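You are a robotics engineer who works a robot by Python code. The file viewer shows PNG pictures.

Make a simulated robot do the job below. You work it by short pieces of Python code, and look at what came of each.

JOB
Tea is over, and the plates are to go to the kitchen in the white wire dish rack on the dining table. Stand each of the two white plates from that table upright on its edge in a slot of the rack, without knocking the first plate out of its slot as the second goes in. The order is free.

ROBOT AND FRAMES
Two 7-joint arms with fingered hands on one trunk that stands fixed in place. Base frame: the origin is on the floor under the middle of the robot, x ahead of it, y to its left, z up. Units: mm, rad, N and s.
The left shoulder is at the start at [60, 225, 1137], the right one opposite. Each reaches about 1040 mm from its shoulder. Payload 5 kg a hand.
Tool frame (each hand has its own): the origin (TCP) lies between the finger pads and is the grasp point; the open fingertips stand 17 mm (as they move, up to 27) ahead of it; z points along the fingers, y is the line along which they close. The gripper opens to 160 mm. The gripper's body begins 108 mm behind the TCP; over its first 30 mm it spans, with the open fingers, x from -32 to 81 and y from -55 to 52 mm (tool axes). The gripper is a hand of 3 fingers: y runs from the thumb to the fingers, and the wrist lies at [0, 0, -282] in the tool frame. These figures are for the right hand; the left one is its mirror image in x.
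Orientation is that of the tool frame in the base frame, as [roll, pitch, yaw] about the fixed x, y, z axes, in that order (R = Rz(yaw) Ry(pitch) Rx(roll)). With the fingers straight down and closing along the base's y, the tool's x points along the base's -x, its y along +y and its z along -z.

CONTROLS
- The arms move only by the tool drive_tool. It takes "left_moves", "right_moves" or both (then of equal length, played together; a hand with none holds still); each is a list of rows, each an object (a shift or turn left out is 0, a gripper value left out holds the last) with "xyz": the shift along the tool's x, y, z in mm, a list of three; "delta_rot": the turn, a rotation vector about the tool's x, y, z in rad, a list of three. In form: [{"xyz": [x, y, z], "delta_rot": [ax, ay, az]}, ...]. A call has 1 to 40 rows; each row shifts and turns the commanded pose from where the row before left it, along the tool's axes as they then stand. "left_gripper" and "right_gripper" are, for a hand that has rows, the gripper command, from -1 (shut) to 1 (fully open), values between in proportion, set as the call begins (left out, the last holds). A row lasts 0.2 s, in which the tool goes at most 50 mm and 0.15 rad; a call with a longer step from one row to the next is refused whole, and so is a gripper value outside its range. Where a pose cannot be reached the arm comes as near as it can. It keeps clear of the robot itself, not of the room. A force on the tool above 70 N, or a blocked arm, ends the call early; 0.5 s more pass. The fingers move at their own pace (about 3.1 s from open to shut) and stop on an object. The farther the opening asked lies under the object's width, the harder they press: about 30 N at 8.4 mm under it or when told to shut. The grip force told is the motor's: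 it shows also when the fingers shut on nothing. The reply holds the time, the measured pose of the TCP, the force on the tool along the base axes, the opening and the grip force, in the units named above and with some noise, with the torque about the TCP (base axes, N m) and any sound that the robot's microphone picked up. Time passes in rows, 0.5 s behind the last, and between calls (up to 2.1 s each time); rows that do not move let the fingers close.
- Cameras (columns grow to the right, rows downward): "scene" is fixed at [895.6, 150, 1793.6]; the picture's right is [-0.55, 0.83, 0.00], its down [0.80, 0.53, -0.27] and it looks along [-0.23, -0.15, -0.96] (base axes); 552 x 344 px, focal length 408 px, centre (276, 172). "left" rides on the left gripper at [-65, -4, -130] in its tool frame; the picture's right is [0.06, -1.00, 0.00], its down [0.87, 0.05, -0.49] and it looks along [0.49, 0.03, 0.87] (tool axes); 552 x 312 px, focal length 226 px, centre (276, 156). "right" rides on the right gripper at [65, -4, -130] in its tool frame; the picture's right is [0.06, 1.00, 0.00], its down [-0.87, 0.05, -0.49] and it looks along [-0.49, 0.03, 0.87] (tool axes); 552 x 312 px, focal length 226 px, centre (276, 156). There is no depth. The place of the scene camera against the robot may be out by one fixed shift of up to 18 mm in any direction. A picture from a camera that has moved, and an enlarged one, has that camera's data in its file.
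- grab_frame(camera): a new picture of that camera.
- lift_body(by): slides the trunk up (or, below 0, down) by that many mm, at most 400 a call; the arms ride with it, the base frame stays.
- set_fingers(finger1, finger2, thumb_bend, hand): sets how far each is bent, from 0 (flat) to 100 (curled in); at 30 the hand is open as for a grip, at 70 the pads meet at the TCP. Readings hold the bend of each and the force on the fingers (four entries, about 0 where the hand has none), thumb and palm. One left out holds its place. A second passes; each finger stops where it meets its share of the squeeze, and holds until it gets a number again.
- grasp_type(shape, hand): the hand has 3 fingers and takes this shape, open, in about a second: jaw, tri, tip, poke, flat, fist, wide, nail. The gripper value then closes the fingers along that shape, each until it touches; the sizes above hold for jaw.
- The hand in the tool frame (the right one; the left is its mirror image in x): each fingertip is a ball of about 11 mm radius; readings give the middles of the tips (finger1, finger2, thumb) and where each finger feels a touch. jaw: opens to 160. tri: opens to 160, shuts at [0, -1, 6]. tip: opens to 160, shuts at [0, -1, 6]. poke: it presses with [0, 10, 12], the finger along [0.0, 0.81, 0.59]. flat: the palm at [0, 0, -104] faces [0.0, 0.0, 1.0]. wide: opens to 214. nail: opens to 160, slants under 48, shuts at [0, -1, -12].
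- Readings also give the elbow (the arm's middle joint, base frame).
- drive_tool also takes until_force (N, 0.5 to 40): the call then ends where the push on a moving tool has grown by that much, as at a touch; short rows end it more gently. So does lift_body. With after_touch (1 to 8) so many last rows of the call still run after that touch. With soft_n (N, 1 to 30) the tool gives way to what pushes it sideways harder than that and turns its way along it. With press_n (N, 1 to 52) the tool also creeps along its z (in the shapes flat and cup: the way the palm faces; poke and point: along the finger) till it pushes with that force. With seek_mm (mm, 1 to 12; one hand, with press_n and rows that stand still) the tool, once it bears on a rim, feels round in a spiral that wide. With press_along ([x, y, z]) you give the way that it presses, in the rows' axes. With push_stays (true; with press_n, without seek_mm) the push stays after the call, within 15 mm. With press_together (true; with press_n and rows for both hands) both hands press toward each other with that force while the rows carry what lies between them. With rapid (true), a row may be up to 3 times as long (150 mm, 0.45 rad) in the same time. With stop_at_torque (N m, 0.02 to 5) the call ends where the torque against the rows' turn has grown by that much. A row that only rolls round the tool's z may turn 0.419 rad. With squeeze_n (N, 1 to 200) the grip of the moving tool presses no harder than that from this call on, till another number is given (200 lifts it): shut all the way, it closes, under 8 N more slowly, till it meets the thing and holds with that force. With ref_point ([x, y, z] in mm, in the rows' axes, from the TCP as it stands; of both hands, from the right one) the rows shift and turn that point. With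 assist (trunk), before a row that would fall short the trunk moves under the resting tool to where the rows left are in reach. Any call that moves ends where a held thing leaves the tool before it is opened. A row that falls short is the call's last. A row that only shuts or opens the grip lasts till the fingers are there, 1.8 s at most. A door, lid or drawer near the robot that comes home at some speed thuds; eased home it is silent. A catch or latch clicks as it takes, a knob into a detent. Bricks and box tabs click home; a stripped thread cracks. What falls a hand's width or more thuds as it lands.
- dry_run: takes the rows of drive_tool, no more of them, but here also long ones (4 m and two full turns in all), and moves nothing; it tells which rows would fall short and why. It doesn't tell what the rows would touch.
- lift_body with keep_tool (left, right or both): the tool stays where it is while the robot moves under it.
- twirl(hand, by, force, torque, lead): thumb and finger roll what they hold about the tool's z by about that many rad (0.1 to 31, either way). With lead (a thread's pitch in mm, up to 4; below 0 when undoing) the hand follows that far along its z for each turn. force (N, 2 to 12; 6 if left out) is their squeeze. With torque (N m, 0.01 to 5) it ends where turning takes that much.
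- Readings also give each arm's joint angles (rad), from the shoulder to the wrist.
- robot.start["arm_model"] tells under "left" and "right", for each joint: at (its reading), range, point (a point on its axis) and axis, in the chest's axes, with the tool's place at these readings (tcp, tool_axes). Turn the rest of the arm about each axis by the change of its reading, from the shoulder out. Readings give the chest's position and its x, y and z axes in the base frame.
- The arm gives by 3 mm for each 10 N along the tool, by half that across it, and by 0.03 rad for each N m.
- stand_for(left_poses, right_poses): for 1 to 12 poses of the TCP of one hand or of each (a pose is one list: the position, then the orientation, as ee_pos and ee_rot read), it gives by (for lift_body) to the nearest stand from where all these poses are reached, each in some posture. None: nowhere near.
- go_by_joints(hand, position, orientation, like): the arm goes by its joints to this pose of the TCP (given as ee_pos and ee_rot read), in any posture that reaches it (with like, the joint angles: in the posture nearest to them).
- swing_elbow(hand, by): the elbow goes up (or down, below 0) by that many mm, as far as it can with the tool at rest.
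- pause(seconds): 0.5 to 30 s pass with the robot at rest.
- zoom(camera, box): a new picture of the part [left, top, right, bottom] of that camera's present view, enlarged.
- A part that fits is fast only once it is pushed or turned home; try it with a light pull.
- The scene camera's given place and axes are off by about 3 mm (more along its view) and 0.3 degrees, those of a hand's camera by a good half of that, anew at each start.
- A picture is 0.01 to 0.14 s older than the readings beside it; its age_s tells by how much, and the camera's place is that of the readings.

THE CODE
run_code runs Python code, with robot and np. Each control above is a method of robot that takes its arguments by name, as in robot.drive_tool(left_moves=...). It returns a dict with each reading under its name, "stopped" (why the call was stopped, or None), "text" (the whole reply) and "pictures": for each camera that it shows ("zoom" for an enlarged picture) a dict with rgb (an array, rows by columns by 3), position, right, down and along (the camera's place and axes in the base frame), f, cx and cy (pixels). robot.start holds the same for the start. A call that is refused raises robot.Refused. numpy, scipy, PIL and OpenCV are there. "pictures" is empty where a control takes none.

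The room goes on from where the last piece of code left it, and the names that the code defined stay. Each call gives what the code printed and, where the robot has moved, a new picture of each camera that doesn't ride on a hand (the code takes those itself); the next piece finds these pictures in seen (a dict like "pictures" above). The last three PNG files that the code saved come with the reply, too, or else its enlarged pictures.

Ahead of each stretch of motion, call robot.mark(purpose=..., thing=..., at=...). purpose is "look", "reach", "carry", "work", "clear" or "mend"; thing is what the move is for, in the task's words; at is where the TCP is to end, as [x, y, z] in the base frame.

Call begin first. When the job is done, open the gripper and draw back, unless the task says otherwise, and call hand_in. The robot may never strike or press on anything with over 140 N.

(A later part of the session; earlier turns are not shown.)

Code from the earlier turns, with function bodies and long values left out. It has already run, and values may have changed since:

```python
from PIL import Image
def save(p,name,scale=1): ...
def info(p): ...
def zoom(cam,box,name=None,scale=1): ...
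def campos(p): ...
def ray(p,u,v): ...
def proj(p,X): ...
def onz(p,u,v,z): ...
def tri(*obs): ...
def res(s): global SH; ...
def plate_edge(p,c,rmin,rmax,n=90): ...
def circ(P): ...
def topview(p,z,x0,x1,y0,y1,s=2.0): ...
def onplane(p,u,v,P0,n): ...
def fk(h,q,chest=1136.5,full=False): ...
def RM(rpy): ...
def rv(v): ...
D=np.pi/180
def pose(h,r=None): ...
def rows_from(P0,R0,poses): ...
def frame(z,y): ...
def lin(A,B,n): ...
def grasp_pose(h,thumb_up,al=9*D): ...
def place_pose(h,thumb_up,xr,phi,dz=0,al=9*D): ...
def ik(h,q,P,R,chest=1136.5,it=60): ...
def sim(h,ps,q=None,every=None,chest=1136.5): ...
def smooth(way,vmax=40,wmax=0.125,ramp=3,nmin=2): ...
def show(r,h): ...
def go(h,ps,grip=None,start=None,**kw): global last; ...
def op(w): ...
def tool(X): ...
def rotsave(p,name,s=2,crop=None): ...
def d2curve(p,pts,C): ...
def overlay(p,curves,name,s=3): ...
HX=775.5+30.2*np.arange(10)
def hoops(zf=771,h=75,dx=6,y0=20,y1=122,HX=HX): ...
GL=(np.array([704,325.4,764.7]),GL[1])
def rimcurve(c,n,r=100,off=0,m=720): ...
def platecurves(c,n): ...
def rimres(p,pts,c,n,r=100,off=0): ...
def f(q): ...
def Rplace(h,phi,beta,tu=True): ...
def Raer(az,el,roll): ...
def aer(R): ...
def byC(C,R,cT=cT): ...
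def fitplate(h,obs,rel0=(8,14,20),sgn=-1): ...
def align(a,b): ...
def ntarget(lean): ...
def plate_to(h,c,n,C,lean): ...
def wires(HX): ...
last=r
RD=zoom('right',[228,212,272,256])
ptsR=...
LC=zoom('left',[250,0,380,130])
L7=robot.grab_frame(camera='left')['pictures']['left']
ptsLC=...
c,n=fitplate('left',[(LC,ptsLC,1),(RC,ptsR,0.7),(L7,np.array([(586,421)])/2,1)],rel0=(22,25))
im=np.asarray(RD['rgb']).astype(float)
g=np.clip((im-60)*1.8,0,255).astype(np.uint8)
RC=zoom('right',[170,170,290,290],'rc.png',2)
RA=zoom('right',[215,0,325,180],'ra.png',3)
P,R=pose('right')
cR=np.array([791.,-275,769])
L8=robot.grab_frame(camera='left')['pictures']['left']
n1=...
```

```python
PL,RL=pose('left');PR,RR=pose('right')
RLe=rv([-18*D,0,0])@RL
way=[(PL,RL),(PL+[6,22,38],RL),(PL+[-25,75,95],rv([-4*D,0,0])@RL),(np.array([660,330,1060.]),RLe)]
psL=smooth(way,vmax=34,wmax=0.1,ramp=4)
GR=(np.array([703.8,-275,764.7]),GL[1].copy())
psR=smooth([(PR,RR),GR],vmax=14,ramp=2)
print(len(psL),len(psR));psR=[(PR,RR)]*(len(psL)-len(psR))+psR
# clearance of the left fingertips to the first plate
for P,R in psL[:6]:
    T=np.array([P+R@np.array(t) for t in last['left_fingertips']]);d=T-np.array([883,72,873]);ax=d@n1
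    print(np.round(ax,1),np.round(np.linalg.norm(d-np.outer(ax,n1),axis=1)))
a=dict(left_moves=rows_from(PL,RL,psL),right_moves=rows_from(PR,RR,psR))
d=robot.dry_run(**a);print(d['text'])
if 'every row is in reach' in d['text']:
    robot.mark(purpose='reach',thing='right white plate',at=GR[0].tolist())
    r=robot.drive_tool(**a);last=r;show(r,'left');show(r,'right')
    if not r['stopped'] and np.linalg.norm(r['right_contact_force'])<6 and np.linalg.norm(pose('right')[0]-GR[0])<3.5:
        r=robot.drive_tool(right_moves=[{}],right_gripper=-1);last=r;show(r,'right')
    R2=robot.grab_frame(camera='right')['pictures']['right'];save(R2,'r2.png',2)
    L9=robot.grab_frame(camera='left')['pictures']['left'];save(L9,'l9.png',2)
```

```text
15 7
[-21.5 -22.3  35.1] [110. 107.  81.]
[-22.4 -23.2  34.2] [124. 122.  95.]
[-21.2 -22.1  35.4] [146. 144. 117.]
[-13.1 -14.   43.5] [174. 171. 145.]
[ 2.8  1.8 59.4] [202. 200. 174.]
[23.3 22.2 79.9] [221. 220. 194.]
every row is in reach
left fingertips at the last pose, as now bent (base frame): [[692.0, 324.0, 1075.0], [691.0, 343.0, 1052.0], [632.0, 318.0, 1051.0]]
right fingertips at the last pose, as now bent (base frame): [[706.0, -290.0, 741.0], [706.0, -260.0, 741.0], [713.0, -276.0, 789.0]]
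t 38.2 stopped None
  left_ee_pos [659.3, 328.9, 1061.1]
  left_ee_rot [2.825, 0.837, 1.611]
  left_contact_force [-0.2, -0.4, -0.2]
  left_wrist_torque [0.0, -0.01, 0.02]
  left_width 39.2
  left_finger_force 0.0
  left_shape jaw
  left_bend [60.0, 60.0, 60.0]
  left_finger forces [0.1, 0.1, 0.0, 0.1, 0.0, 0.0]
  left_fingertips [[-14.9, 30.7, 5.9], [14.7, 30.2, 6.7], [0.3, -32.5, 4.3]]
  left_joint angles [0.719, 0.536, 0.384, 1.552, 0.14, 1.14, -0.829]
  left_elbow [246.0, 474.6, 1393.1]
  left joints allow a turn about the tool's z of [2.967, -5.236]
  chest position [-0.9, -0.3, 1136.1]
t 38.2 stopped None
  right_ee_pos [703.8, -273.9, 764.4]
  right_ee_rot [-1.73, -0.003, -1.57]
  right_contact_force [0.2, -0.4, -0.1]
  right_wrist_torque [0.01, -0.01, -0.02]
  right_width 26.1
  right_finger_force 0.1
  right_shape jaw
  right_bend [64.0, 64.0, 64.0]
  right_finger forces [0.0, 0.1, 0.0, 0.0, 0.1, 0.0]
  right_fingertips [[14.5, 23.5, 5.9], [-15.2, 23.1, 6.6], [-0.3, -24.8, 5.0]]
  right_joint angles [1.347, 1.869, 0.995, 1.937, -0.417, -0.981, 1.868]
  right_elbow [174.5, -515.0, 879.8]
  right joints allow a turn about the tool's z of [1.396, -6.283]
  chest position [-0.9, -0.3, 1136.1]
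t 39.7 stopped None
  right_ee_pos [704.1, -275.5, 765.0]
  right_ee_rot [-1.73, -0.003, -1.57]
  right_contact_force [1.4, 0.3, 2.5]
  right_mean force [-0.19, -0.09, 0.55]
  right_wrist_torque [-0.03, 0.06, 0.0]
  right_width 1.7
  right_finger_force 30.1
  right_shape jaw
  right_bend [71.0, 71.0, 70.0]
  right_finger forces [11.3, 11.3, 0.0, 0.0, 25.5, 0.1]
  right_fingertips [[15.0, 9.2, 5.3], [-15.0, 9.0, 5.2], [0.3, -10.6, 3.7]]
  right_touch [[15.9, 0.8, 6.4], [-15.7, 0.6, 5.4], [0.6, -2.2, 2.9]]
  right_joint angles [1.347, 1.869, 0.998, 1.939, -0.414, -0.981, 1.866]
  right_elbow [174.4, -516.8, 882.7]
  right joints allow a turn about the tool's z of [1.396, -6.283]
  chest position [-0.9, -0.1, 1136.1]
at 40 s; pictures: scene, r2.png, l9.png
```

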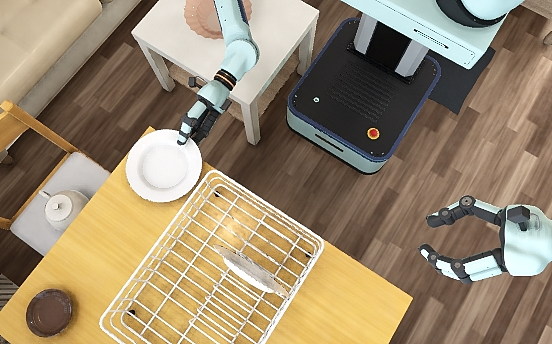

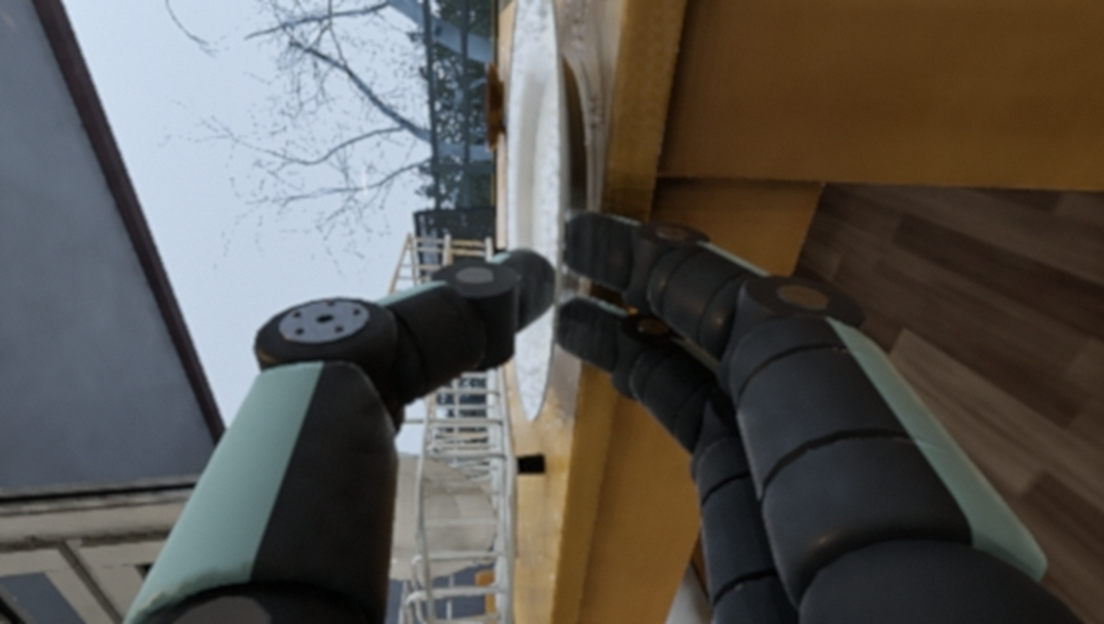

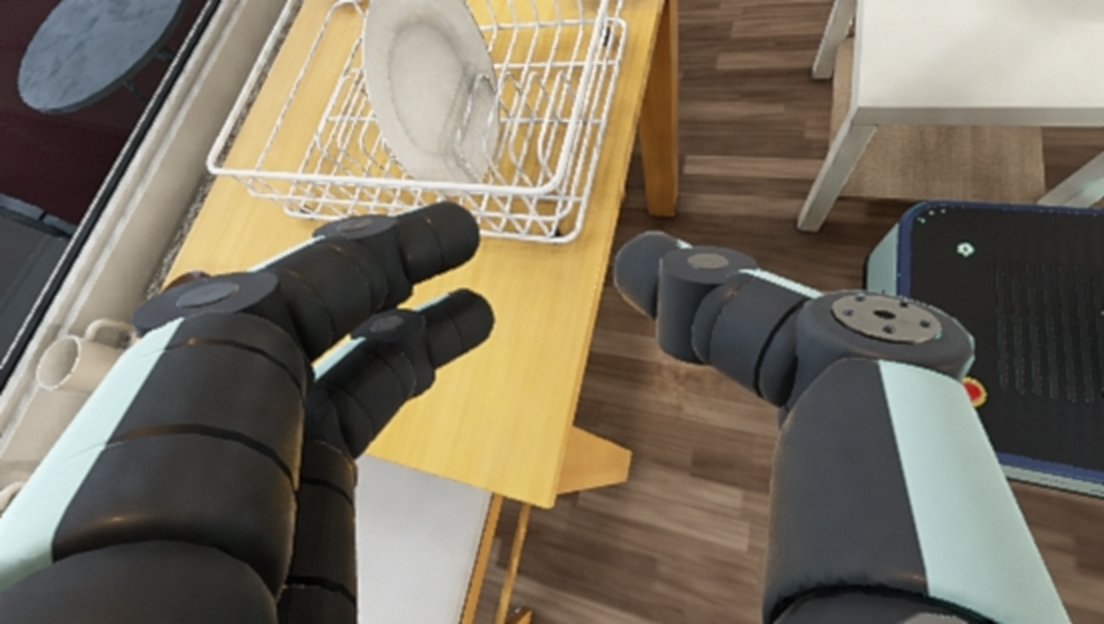

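```python
P0,R0r=pose('right');cT0=np.array([0,0,90.])
R3=Rplace('right',30*D,22*D);a3=aer(R3);print(aer(R0r),a3)
T3=(np.array([776,26,1056.]),R3)
way=[(P0,R0r),(P0+[-1,0,60],R0r),(np.array([704,-262,945.]),Raer(6*D,25*D,a3[2]*0.18*D)),(np.array([722,-170,1066.]),Raer(28*D,46*D,a3[2]*0.58*D)),T3]
psC=smooth(way,vmax=27,wmax=0.11,ramp=4);print(len(psC))
Q,E=sim('right',psC)
first=np.vstack([rimcurve([883,72,873],n1,r,0,90) for r in (100,70,40)])
ring=np.vstack([np.c_[np.linspace(745,1170,100),np.full(100,-134),np.full(100,870)],np.c_[np.full(80,744),np.linspace(-134,178,80),np.full(80,870)]])
from scipy.spatial.distance import cdist
for i,(P,R) in enumerate(psC):
    dr=[];df=[]
    for a in (-6,10,26):
        cc=P+R@np.array([0,-90*np.sin(a*D),90*np.cos(a*D)]);nn=R@np.array([0,-np.cos(a*D),-np.sin(a*D)])
        rc=np.vstack([rimcurve(cc,nn,100,0,120),rimcurve(cc,nn,60,-19,60)])
        dr.append(cdist(rc,ring).min());df.append(cdist(rc,first).min())
    if i%2==0 or i==len(psC)-1: print(i,P,'ring',round(min(dr)),'first',round(min(df)),'gx',round((R.T@[0,0,-1.])[0],2),Q[i+1],round(E[i+1],3))
print(robot.dry_run(right_moves=rows_from(P0,R0r,psC+[(np.array([792,26,950.]),Rplace('right',30*D,15*D))]))['text'])
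```

```text
[ 0.02  9.12 -0.17] [  51.06   53.41 -122.98]
34
0 [ 703.96 -275.5   770.88] ring 79 first 171 gx -0.0 [ 1.35  1.86  1.    1.95 -0.39 -0.99  1.85] 0.0
2 [ 703.33 -275.5   800.26] ring 57 first 167 gx 0.0 [ 1.35  1.84  1.04  2.01 -0.31 -1.02  1.81] 0.0
4 [ 703.15 -274.73  850.21] ring 38 first 161 gx -0.04 [ 1.32  1.75  1.11  2.12 -0.1  -1.09  1.69] 0.0
6 [ 703.46 -269.75  901.45] ring 30 first 150 gx -0.18 [ 1.25  1.55  1.19  2.22  0.25 -1.17  1.53] 0.0
8 [ 703.89 -263.49  938.51] ring 25 first 140 gx -0.31 [ 1.16  1.31  1.22  2.24  0.54 -1.16  1.42] 0.0
10 [ 704.67 -256.01  965.79] ring 21 first 131 gx -0.43 [ 1.08  1.09  1.21  2.22  0.76 -1.04  1.25] 0.0
12 [ 706.47 -244.75  994.45] ring 21 first 122 gx -0.51 [ 1.    0.89  1.17  2.17  0.95 -0.86  1.  ] 0.0
14 [ 709.38 -229.49 1022.39] ring 26 first 112 gx -0.57 [ 0.9   0.73  1.09  2.1   1.17 -0.67  0.67] 0.0
16 [ 713.25 -210.7  1045.97] ring 34 first 101 gx -0.61 [ 0.79  0.62  0.99  2.02  1.45 -0.52  0.22] 0.0
18 [ 717.82 -189.35 1061.47] ring 32 first 92 gx -0.64 [ 0.74  0.62  0.99  1.94  1.76 -0.52 -0.26] 0.0
20 [ 722.77 -166.5  1066.  ] ring 30 first 80 gx -0.66 [ 0.73  0.69  1.06  1.88  1.92 -0.61 -0.6 ] 0.0
22 [ 729.03 -140.4  1065.92] ring 34 first 62 gx -0.67 [ 0.71  0.77  1.11  1.81  2.   -0.7  -0.85] 0.0
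24 [ 736.99 -110.22 1065.46] ring 33 first 41 gx -0.67 [ 0.66  0.85  1.15  1.74  2.05 -0.8  -1.07] 0.0
26 [ 746.37  -76.48 1064.33] ring 33 first 26 gx -0.65 [ 0.59  0.93  1.18  1.66  2.08 -0.89 -1.28] 0.0
28 [ 756.93  -39.56 1062.24] ring 24 first 27 gx -0.61 [ 0.5   1.01  1.2   1.56  2.11 -0.99 -1.48] 0.0
30 [ 767.84   -2.   1059.08] ring 19 first 26 gx -0.55 [ 0.41  1.09  1.22  1.45  2.14 -1.09 -1.67] 0.0
32 [ 774.62   21.25 1056.57] ring 21 first 23 gx -0.51 [ 0.34  1.14  1.22  1.37  2.16 -1.15 -1.79] 0.0
33 [ 776.   26. 1056.] ring 21 first 23 gx -0.5 [ 0.33  1.15  1.22  1.35  2.16 -1.16 -1.81] 0.0
every row is in reach
right fingertips at the last pose, as now bent (base frame): [[802.0, 39.0, 957.0], [802.0, 13.0, 942.0], [782.0, 28.0, 946.0]]
at 40 s; pictures: scene
```

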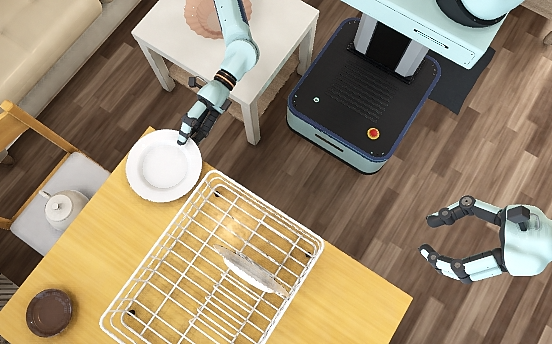

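```python
T3=(np.array([772,26,1064.]),Rplace('right',30*D,22*D))
way=[(P0,R0r),(P0+[-1,0,60],R0r),(np.array([698,-277,950.]),Raer(6*D,25*D,a3[2]*0.18*D)),(np.array([703,-185,1078.]),Raer(28*D,46*D,a3[2]*0.58*D)),T3]
psC=smooth(way,vmax=27,wmax=0.11,ramp=4);print(len(psC))
Q,E=sim('right',psC);dr=[];df=[]
for P,R in psC:
    for a in (-6,10,26):
        cc=P+R@np.array([0,-90*np.sin(a*D),90*np.cos(a*D)]);nn=R@np.array([0,-np.cos(a*D),-np.sin(a*D)])
        rc=np.vstack([rimcurve(cc,nn,100,0,120),rimcurve(cc,nn,60,-19,60)])
        dr.append(cdist(rc,ring).min());df.append(cdist(rc,first).min())
print(min(dr),min(df),Q[-1],abs(np.diff(Q,axis=0)).max(),E.max())
d=robot.dry_run(right_moves=rows_from(P0,R0r,psC));print(d['text'])
if 'every row is in reach' in d['text'] and min(dr)>24 and min(df)>24 and len(psC)<=40:
    robot.mark(purpose='carry',thing='right white plate',at=T3[0].tolist())
    r=go('right',psC)
    R5=robot.grab_frame(camera='right')['pictures']['right'];save(R5,'r5.png',2)
    SB=zoom('scene',[170,160,340,310],'sb.png',2)
    LB=zoom('left',[150,0,370,125],'lb.png',2)
```

```text
34
22.49275690837894 27.58633582388224 [ 0.33  1.12  1.2   1.36  2.19 -1.15 -1.82] 0.3008233080277245 7.114295080297686e-05
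every row is in reach
right fingertips at the last pose, as now bent (base frame): [[782.0, 38.0, 1072.0], [782.0, 12.0, 1057.0], [763.0, 28.0, 1059.0]]
at 40 s; pictures: scene
```

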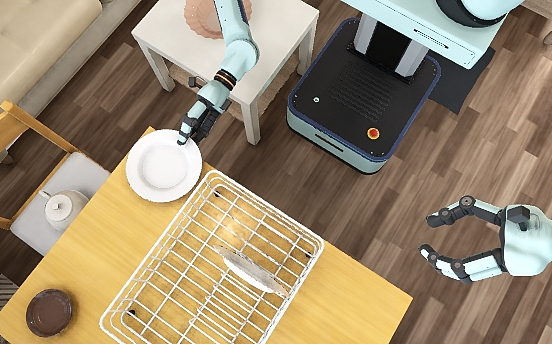

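```python
robot.mark(purpose='carry',thing='right white plate',at=T3[0].tolist())
r=go('right',psC)
R5=robot.grab_frame(camera='right')['pictures']['right'];save(R5,'r5.png',2)
SB=zoom('scene',[170,160,340,310],'sb.png',2)
LB=zoom('left',[150,0,370,125],'lb.png',2)
```

```text
t 47.1 stopped None
  right_ee_pos [771.1, 25.2, 1064.2]
  right_ee_rot [2.747, -0.531, 1.573]
  right_contact_force [-0.2, 0.4, -3.0]
  right_wrist_torque [-0.13, 0.09, -0.01]
  right_width 0.6
  right_finger_force 29.9
  right_shape jaw
  right_bend [71.0, 71.0, 71.0]
  right_finger forces [11.7, 13.8, 0.0, 0.1, 26.1, 0.0]
  right_fingertips [[15.0, 9.2, 5.3], [-15.0, 9.0, 5.2], [-0.5, -10.1, 3.7]]
  right_touch [[15.5, 2.0, 5.7], [-15.7, 2.0, 4.2], [-0.5, -2.2, 3.8]]
  right_joint angles [0.312, 1.066, 1.124, 1.375, 2.234, -1.065, -1.859]
  right_elbow [412.5, -359.1, 1277.5]
  right joints allow a turn about the tool's z of [5.236, -1.396]
  chest position [0.2, -0.4, 1135.8]
  err [-0.9 -0.8  0.2] [ 0.42 -0.53 -0.18]
at 47 s; pictures: scene, r5.png, sb.png, lb.png
```

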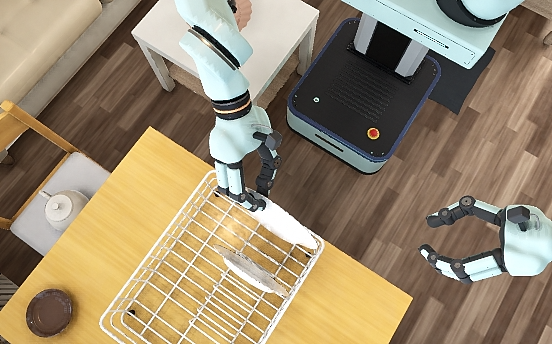

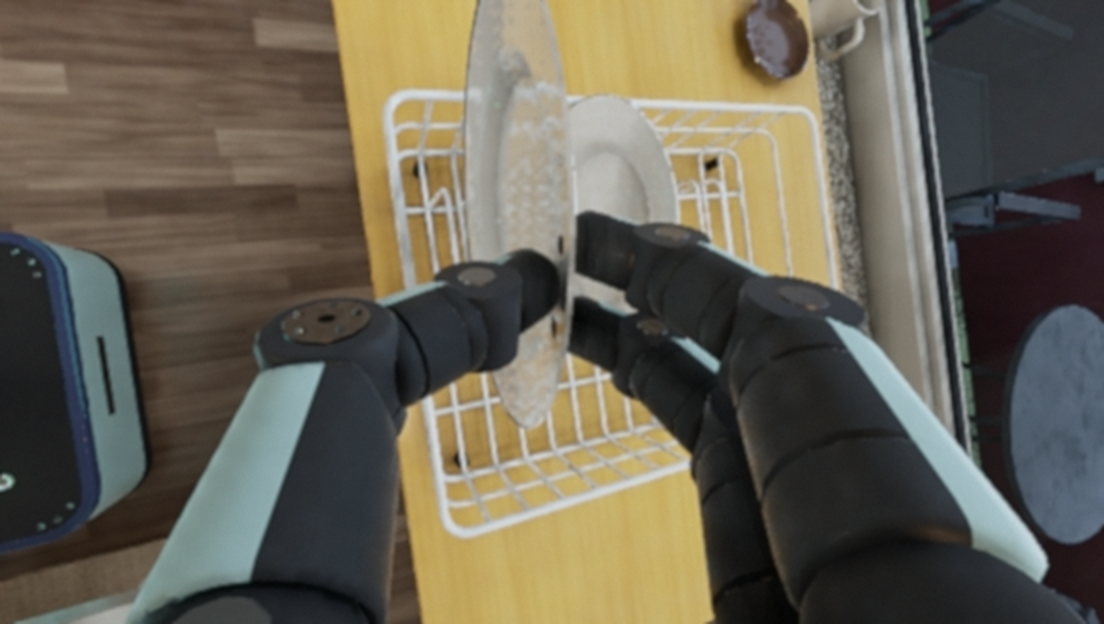

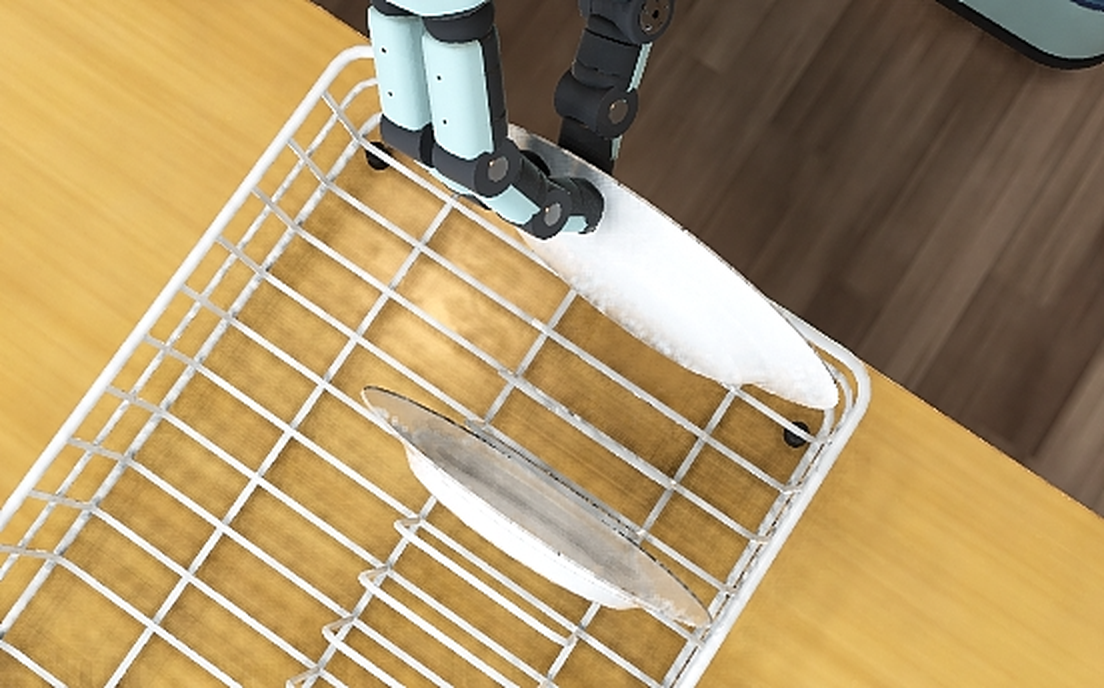

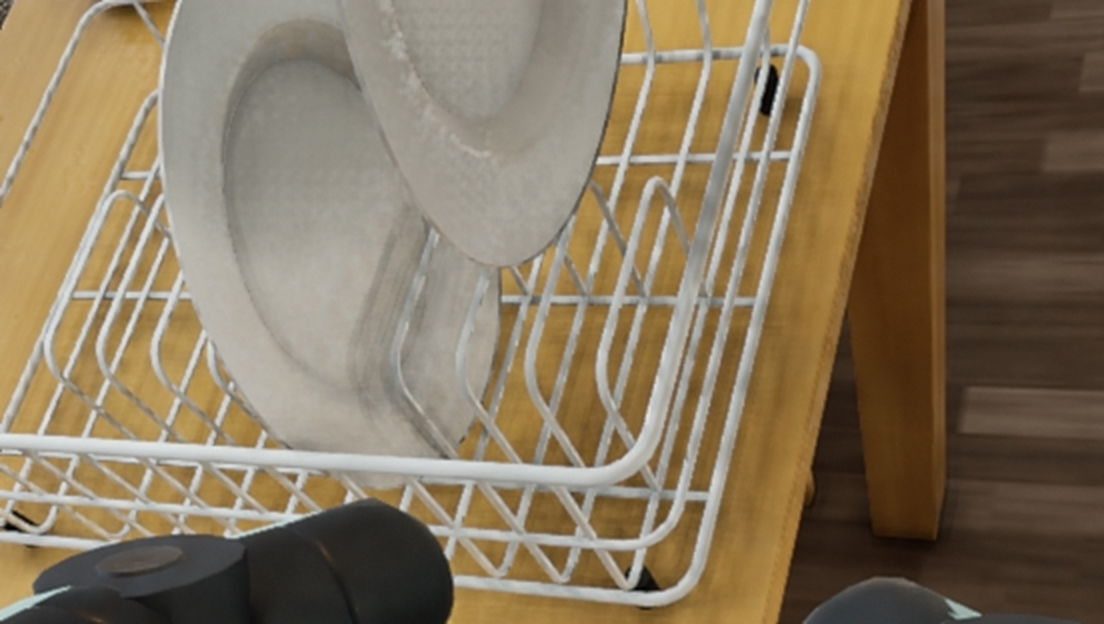

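```python
ptsR=np.array([(478,3),(468,60),(464,130),(466,200),(470,258),(495,380),(512,415),(529,428),(545,415),(556,385),(567,300),(570,200),(566,110),(559,50),(547,3)])/2
ptsS=np.array([(520,126),(570,151),(640,196),(720,256),(790,322),(830,375),(838,400),(822,409),(780,395)])/2
ptsLB=np.array([(342,3),(360,80),(395,165),(440,235),(495,266),(540,252),(580,200),(608,110),(626,3)])/2
c,n=fitplate('right',[(R5,ptsR,1),(SB,ptsS,0.5),(LB,ptsLB,0.7)],rel0=(14,20))
RC=zoom('right',[185,35,305,145])
overlay(RC,platecurves(c,n)[:1]+hoops(772,76,y0=19,y1=121,HX=HX[:5]-1)+wires(HX[:5]-1),'o1.png',3)
overlay(LB,platecurves(c,n)[:1]+hoops(772,76,y0=19,y1=121,HX=HX[:5]-1),'o2.png',3)
overlay(SB,platecurves(c,n)+hoops(772,76,y0=19,y1=121,HX=HX[:5]-1),'o3.png',3)
```

```text
tool c [ -0.37 -25.76  76.73] n [0.01, -0.952, -0.306] rel 17.825605334659002 res [-1.02  0.    0.32  0.03  0.25 -0.79 -1.69 -1.66 -0.41 -0.3  -1.05 -0.63  0.3   1.01  0.28  0.17  0.17  0.28  0.1   0.28  0.59  0.19 -0.42 -0.01
 -1.21 -0.36 -0.66 -0.72 -1.36 -0.61  0.31 -0.02  0.25]
base c [776.72  65.78 994.39] n [-1.    0.05 -0.07] lean -3.8309453495903485 yaw -2.794681017293836
at 47 s; pictures: o1.png, o2.png, o3.png
```

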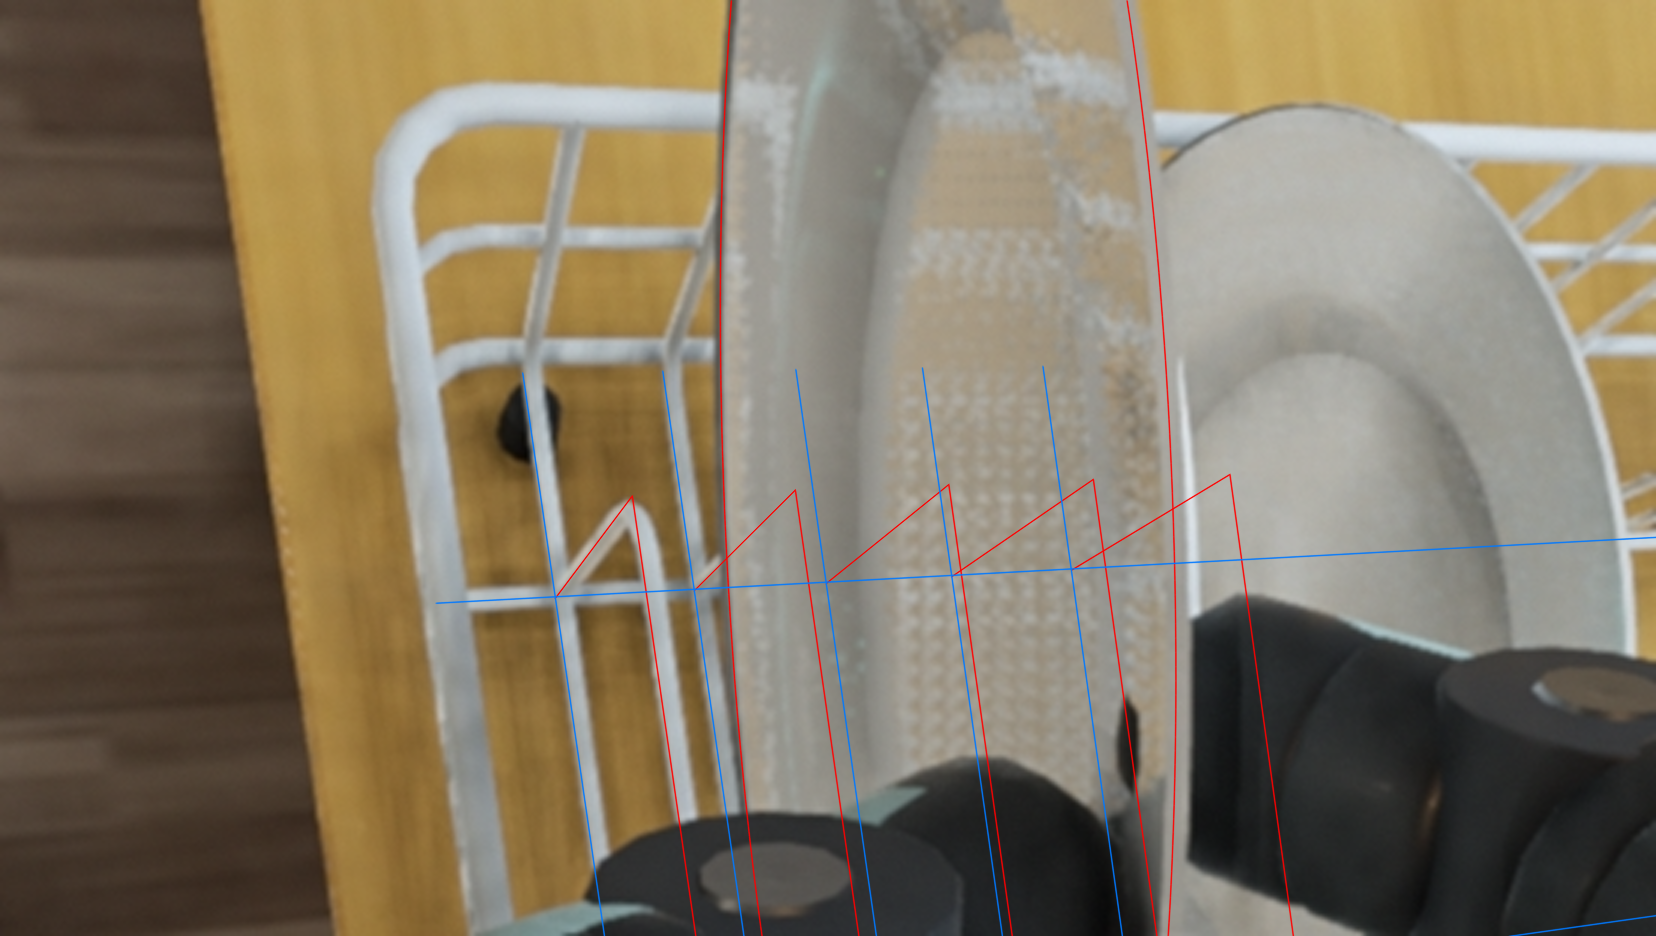

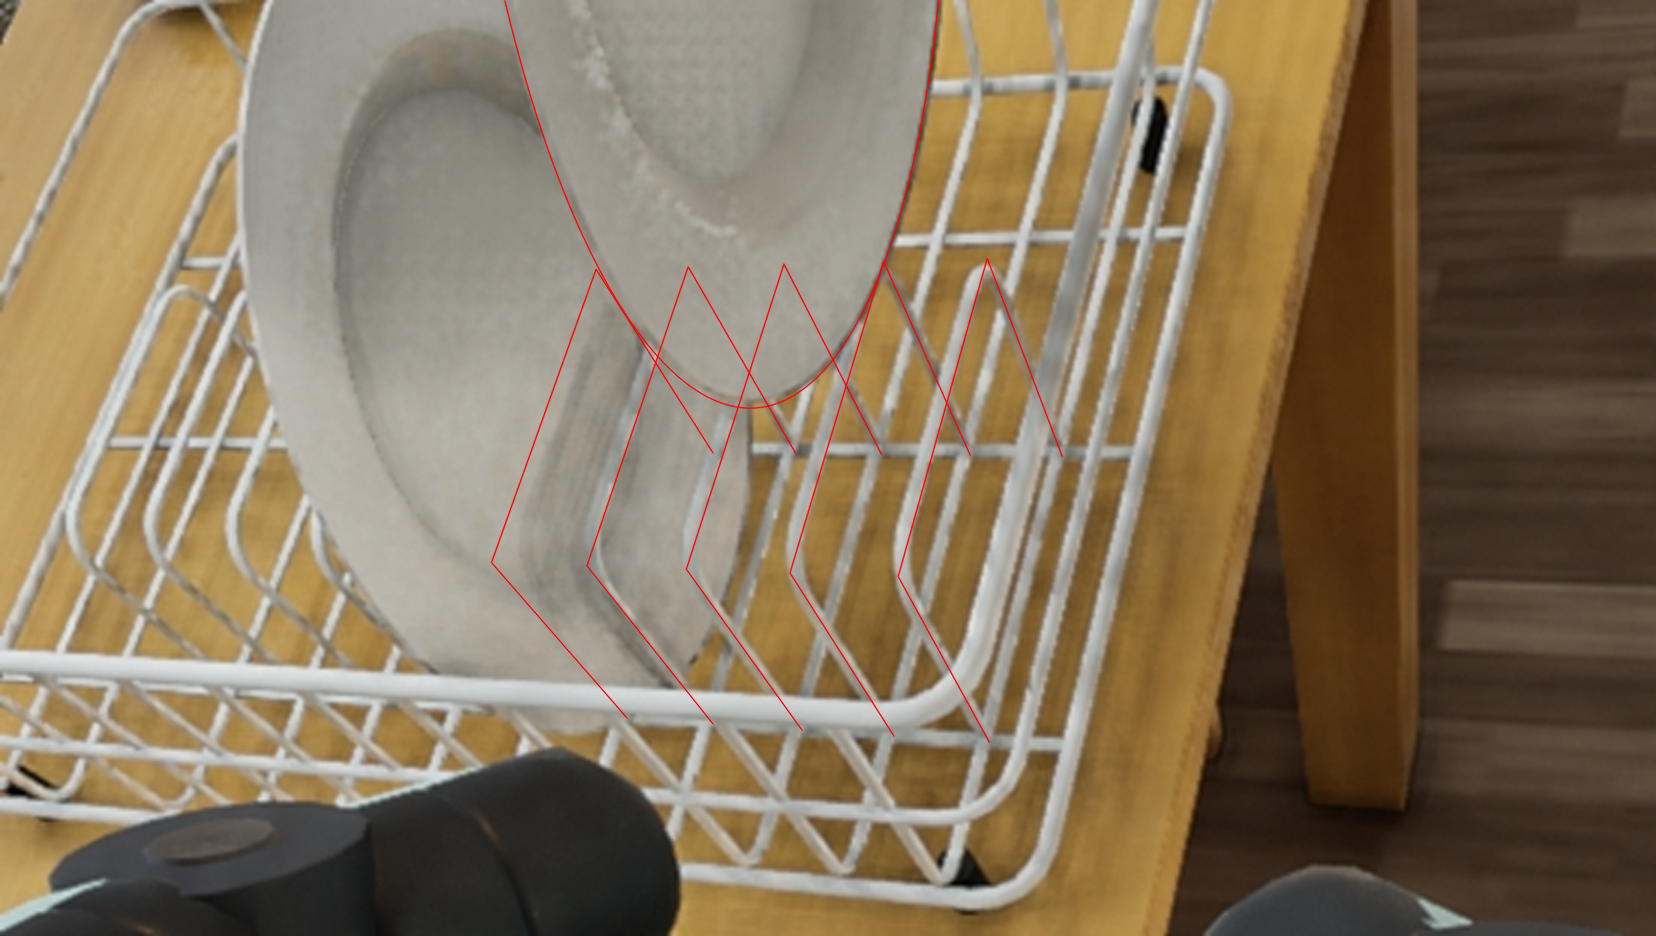

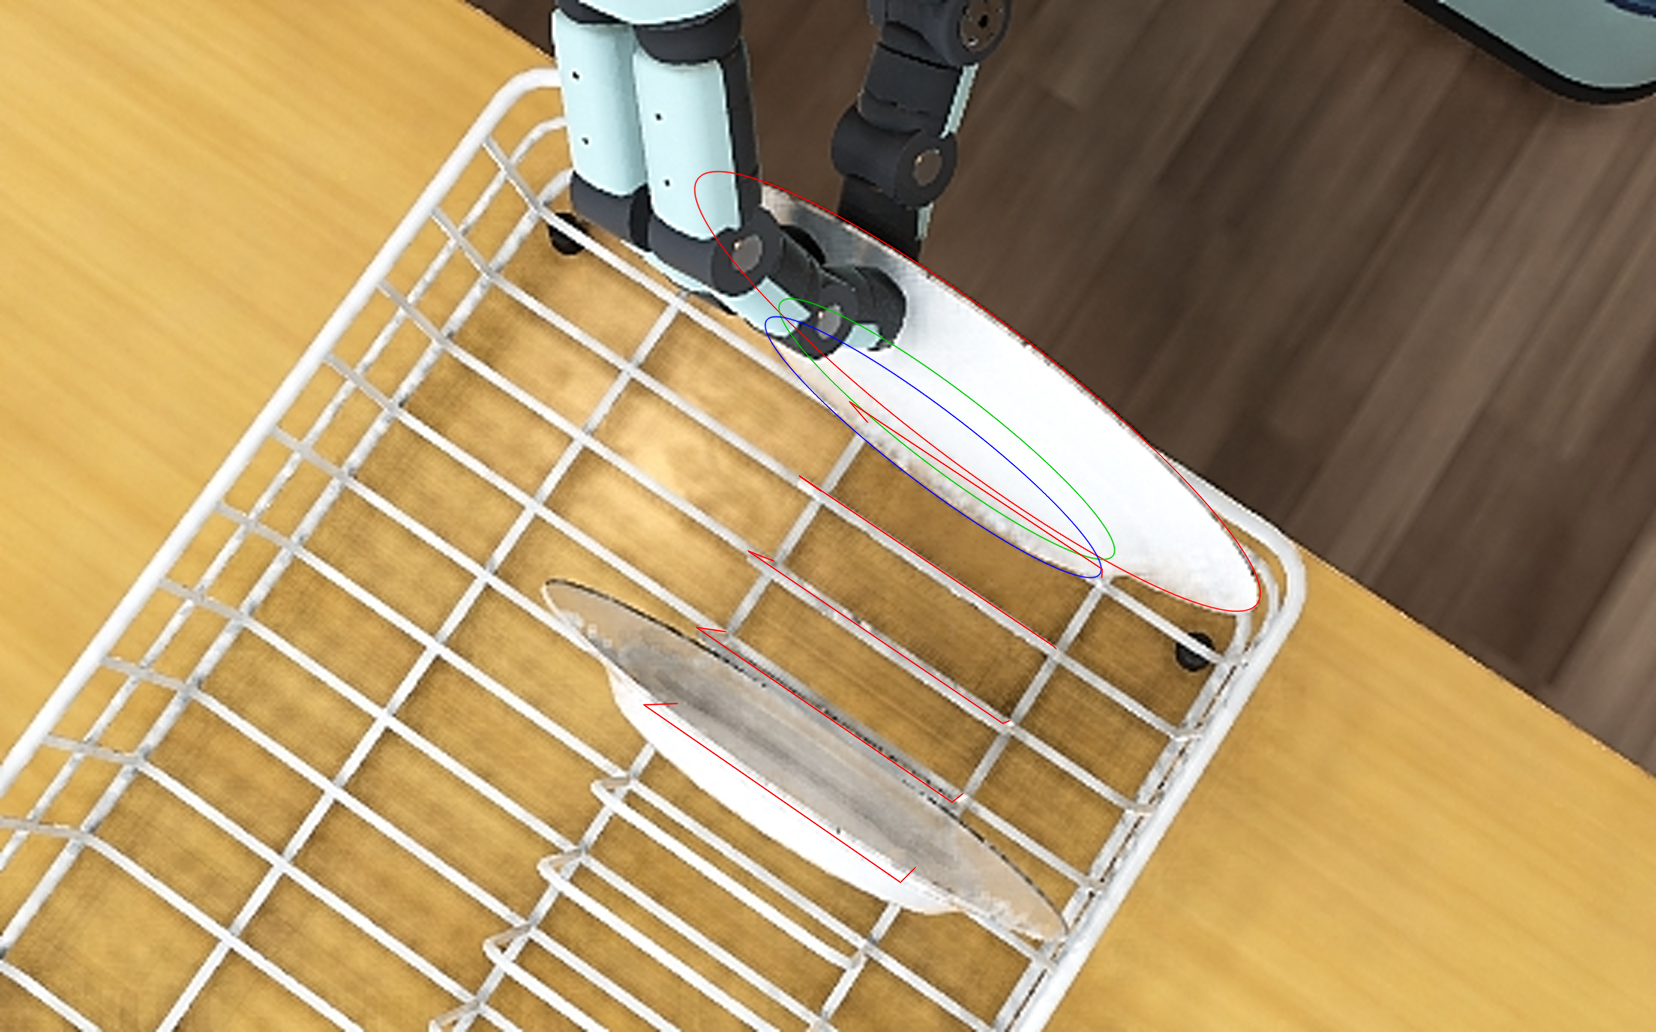

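```python
T=plate_to('right',c,n,[796,67.5,968],5)
ps=smooth([pose('right'),T],vmax=12,wmax=0.04,ramp=2);print(len(ps),T[0],aer(T[1]))
Tf=plate_to('right',c,n,[789,67.5,868],5)
d=robot.dry_run(right_moves=rows_from(*pose('right'),ps+lin(T,Tf,5)));print(d['text'])
if 'every row is in reach' in d['text']:
    robot.mark(purpose='carry',thing='right white plate',at=T[0].tolist())
    r=go('right',ps)
    R6=robot.grab_frame(camera='right')['pictures']['right'];save(R6,'r6.png',2)
    SB=zoom('scene',[205,185,330,300],'sb.png',2)
    LB=zoom('left',[150,0,370,125],'lb.png',2)
```

```text
6 [ 803.12   26.66 1037.52] [  64.36   57.31 -109.97]
every row is in reach
right fingertips at the last pose, as now bent (base frame): [[807.0, 40.0, 944.0], [806.0, 14.0, 929.0], [787.0, 29.0, 934.0]]
t 48.7 stopped None
  right_ee_pos [803.8, 26.4, 1040.0]
  right_ee_rot [2.928, -0.528, 1.531]
  right_contact_force [0.1, -0.5, -2.6]
  right_wrist_torque [-0.12, -0.01, 0.0]
  right_width 0.6
  right_finger_force 29.8
  right_shape jaw
  right_bend [71.0, 71.0, 71.0]
  right_finger forces [11.9, 14.6, 0.0, 0.1, 27.0, 0.1]
  right_fingertips [[15.0, 9.2, 5.3], [-15.0, 9.0, 5.2], [-0.5, -10.1, 3.7]]
  right_touch [[15.3, 2.2, 4.7], [-15.4, 1.6, 4.8], [0.2, -1.1, 3.8]]
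  right_joint angles [0.197, 1.222, 1.141, 0.995, 2.459, -1.346, -2.018]
  right_elbow [443.1, -307.7, 1237.4]
  right joints allow a turn about the tool's z of [5.236, -1.222]
  chest position [0.1, -0.2, 1135.8]
  err [ 0.68 -0.26  2.48] [-0.25  0.12  0.07]
at 49 s; pictures: scene, r6.png, sb.png, lb.png
```

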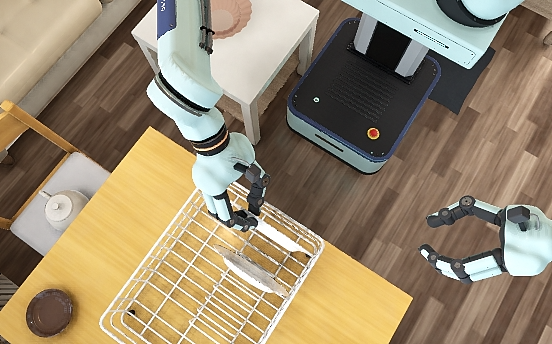

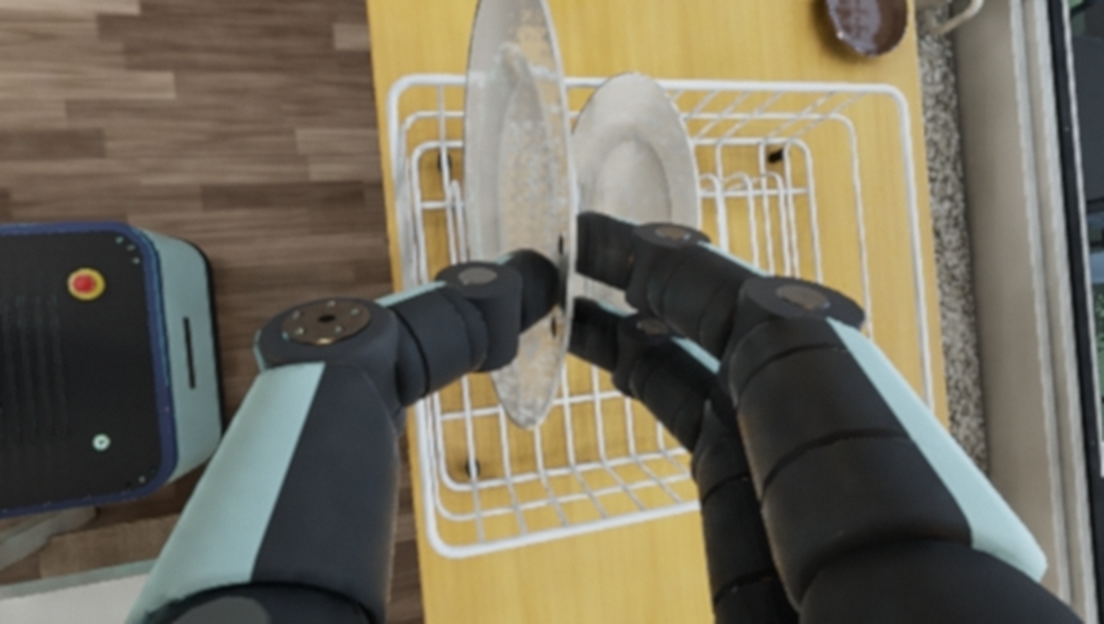

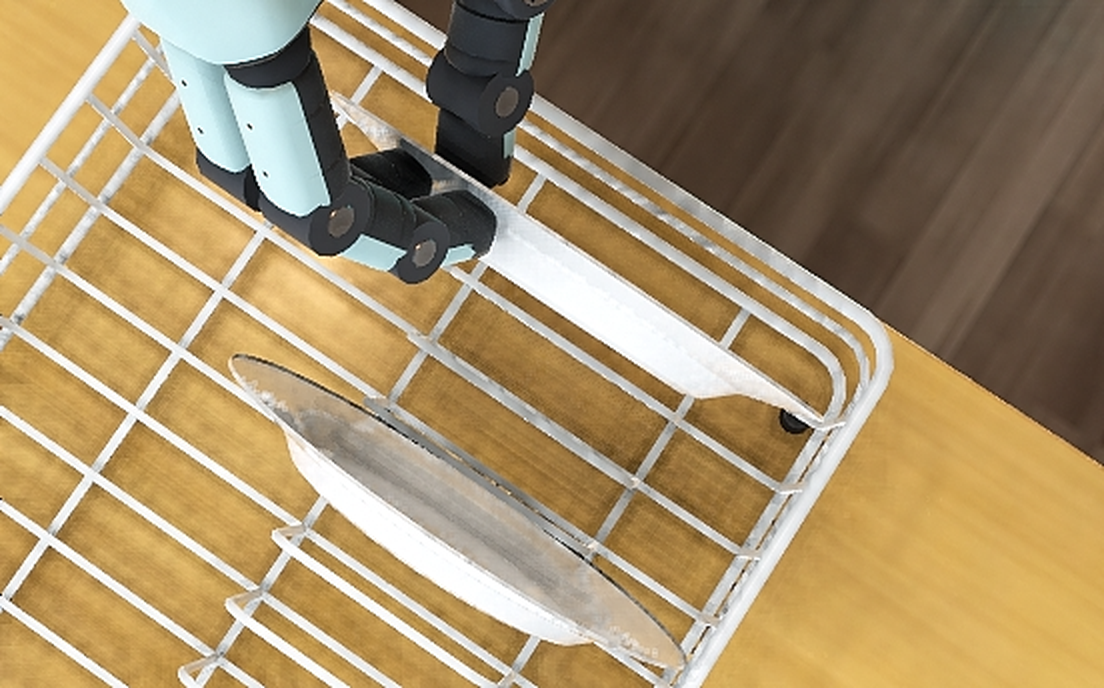

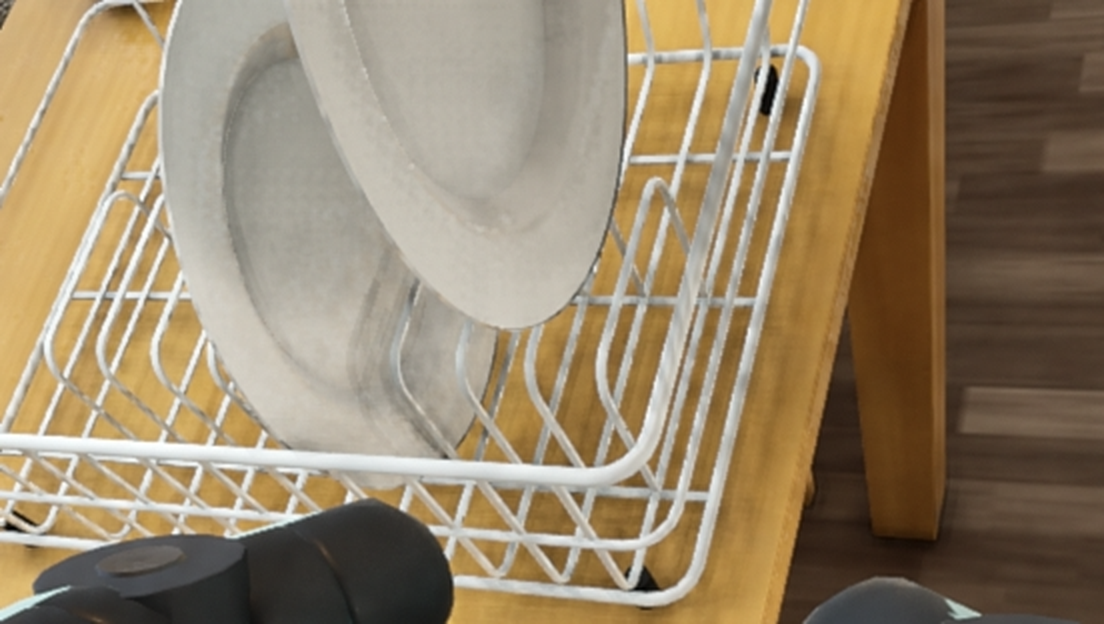

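```python
ptsR=np.array([(478,3),(468,60),(464,130),(466,200),(470,258),(495,380),(512,415),(529,428),(545,415),(556,385),(567,300),(570,200),(566,110),(559,50),(547,3)])/2
ptsS=np.array([(335,94),(420,144),(520,211),(620,277),(720,346),(800,402),(823,420)])/2
ptsLB=np.array([(285,3),(305,70),(345,165),(400,255),(455,308),(510,329),(560,311),(595,260),(620,180),(627,90),(624,3)])/2
c,n=fitplate('right',[(R6,ptsR,1),(SB,ptsS,0.7),(LB,ptsLB,0.7)],rel0=(16,19))
for z in (870,848,800,774): print(z,'rim plane x',c[0]+(z-c[2])*n[2]/-n[0])
overlay(SB,platecurves(c,n)+hoops(772,76,y0=19,y1=121,HX=HX[:3]-0.3),'o3.png',3)
overlay(LB,platecurves(c,n)[:1]+hoops(772,76,y0=19,y1=121,HX=HX[:3]-0.3),'o2.png',2)
```

```text
tool c [ -1.63 -27.83  78.08] n [0.018, -0.951, -0.308] rel 17.957184632042317 res [-0.71 -0.03 -0.02 -0.54 -0.49 -1.89 -2.95 -2.42 -0.29 -0.04 -0.83 -0.51  0.36  1.09  0.47 -0.08 -0.12  0.09 -0.14  0.01 -0.02 -0.04 -0.37 -0.25
 -0.49 -0.66 -1.05 -0.81 -0.05  0.23  0.94  0.75  0.71]
base c [794.75  66.8  968.16] n [-1.   0.   0.1] lean 5.462340200002289 yaw -0.2848344148090711
870 rim plane x 785.3640273305141
848 rim plane x 783.2602357475546
800 rim plane x 778.6701450210973
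774 rim plane x 776.1838458775995
at 49 s; pictures: o3.png, o2.png
```

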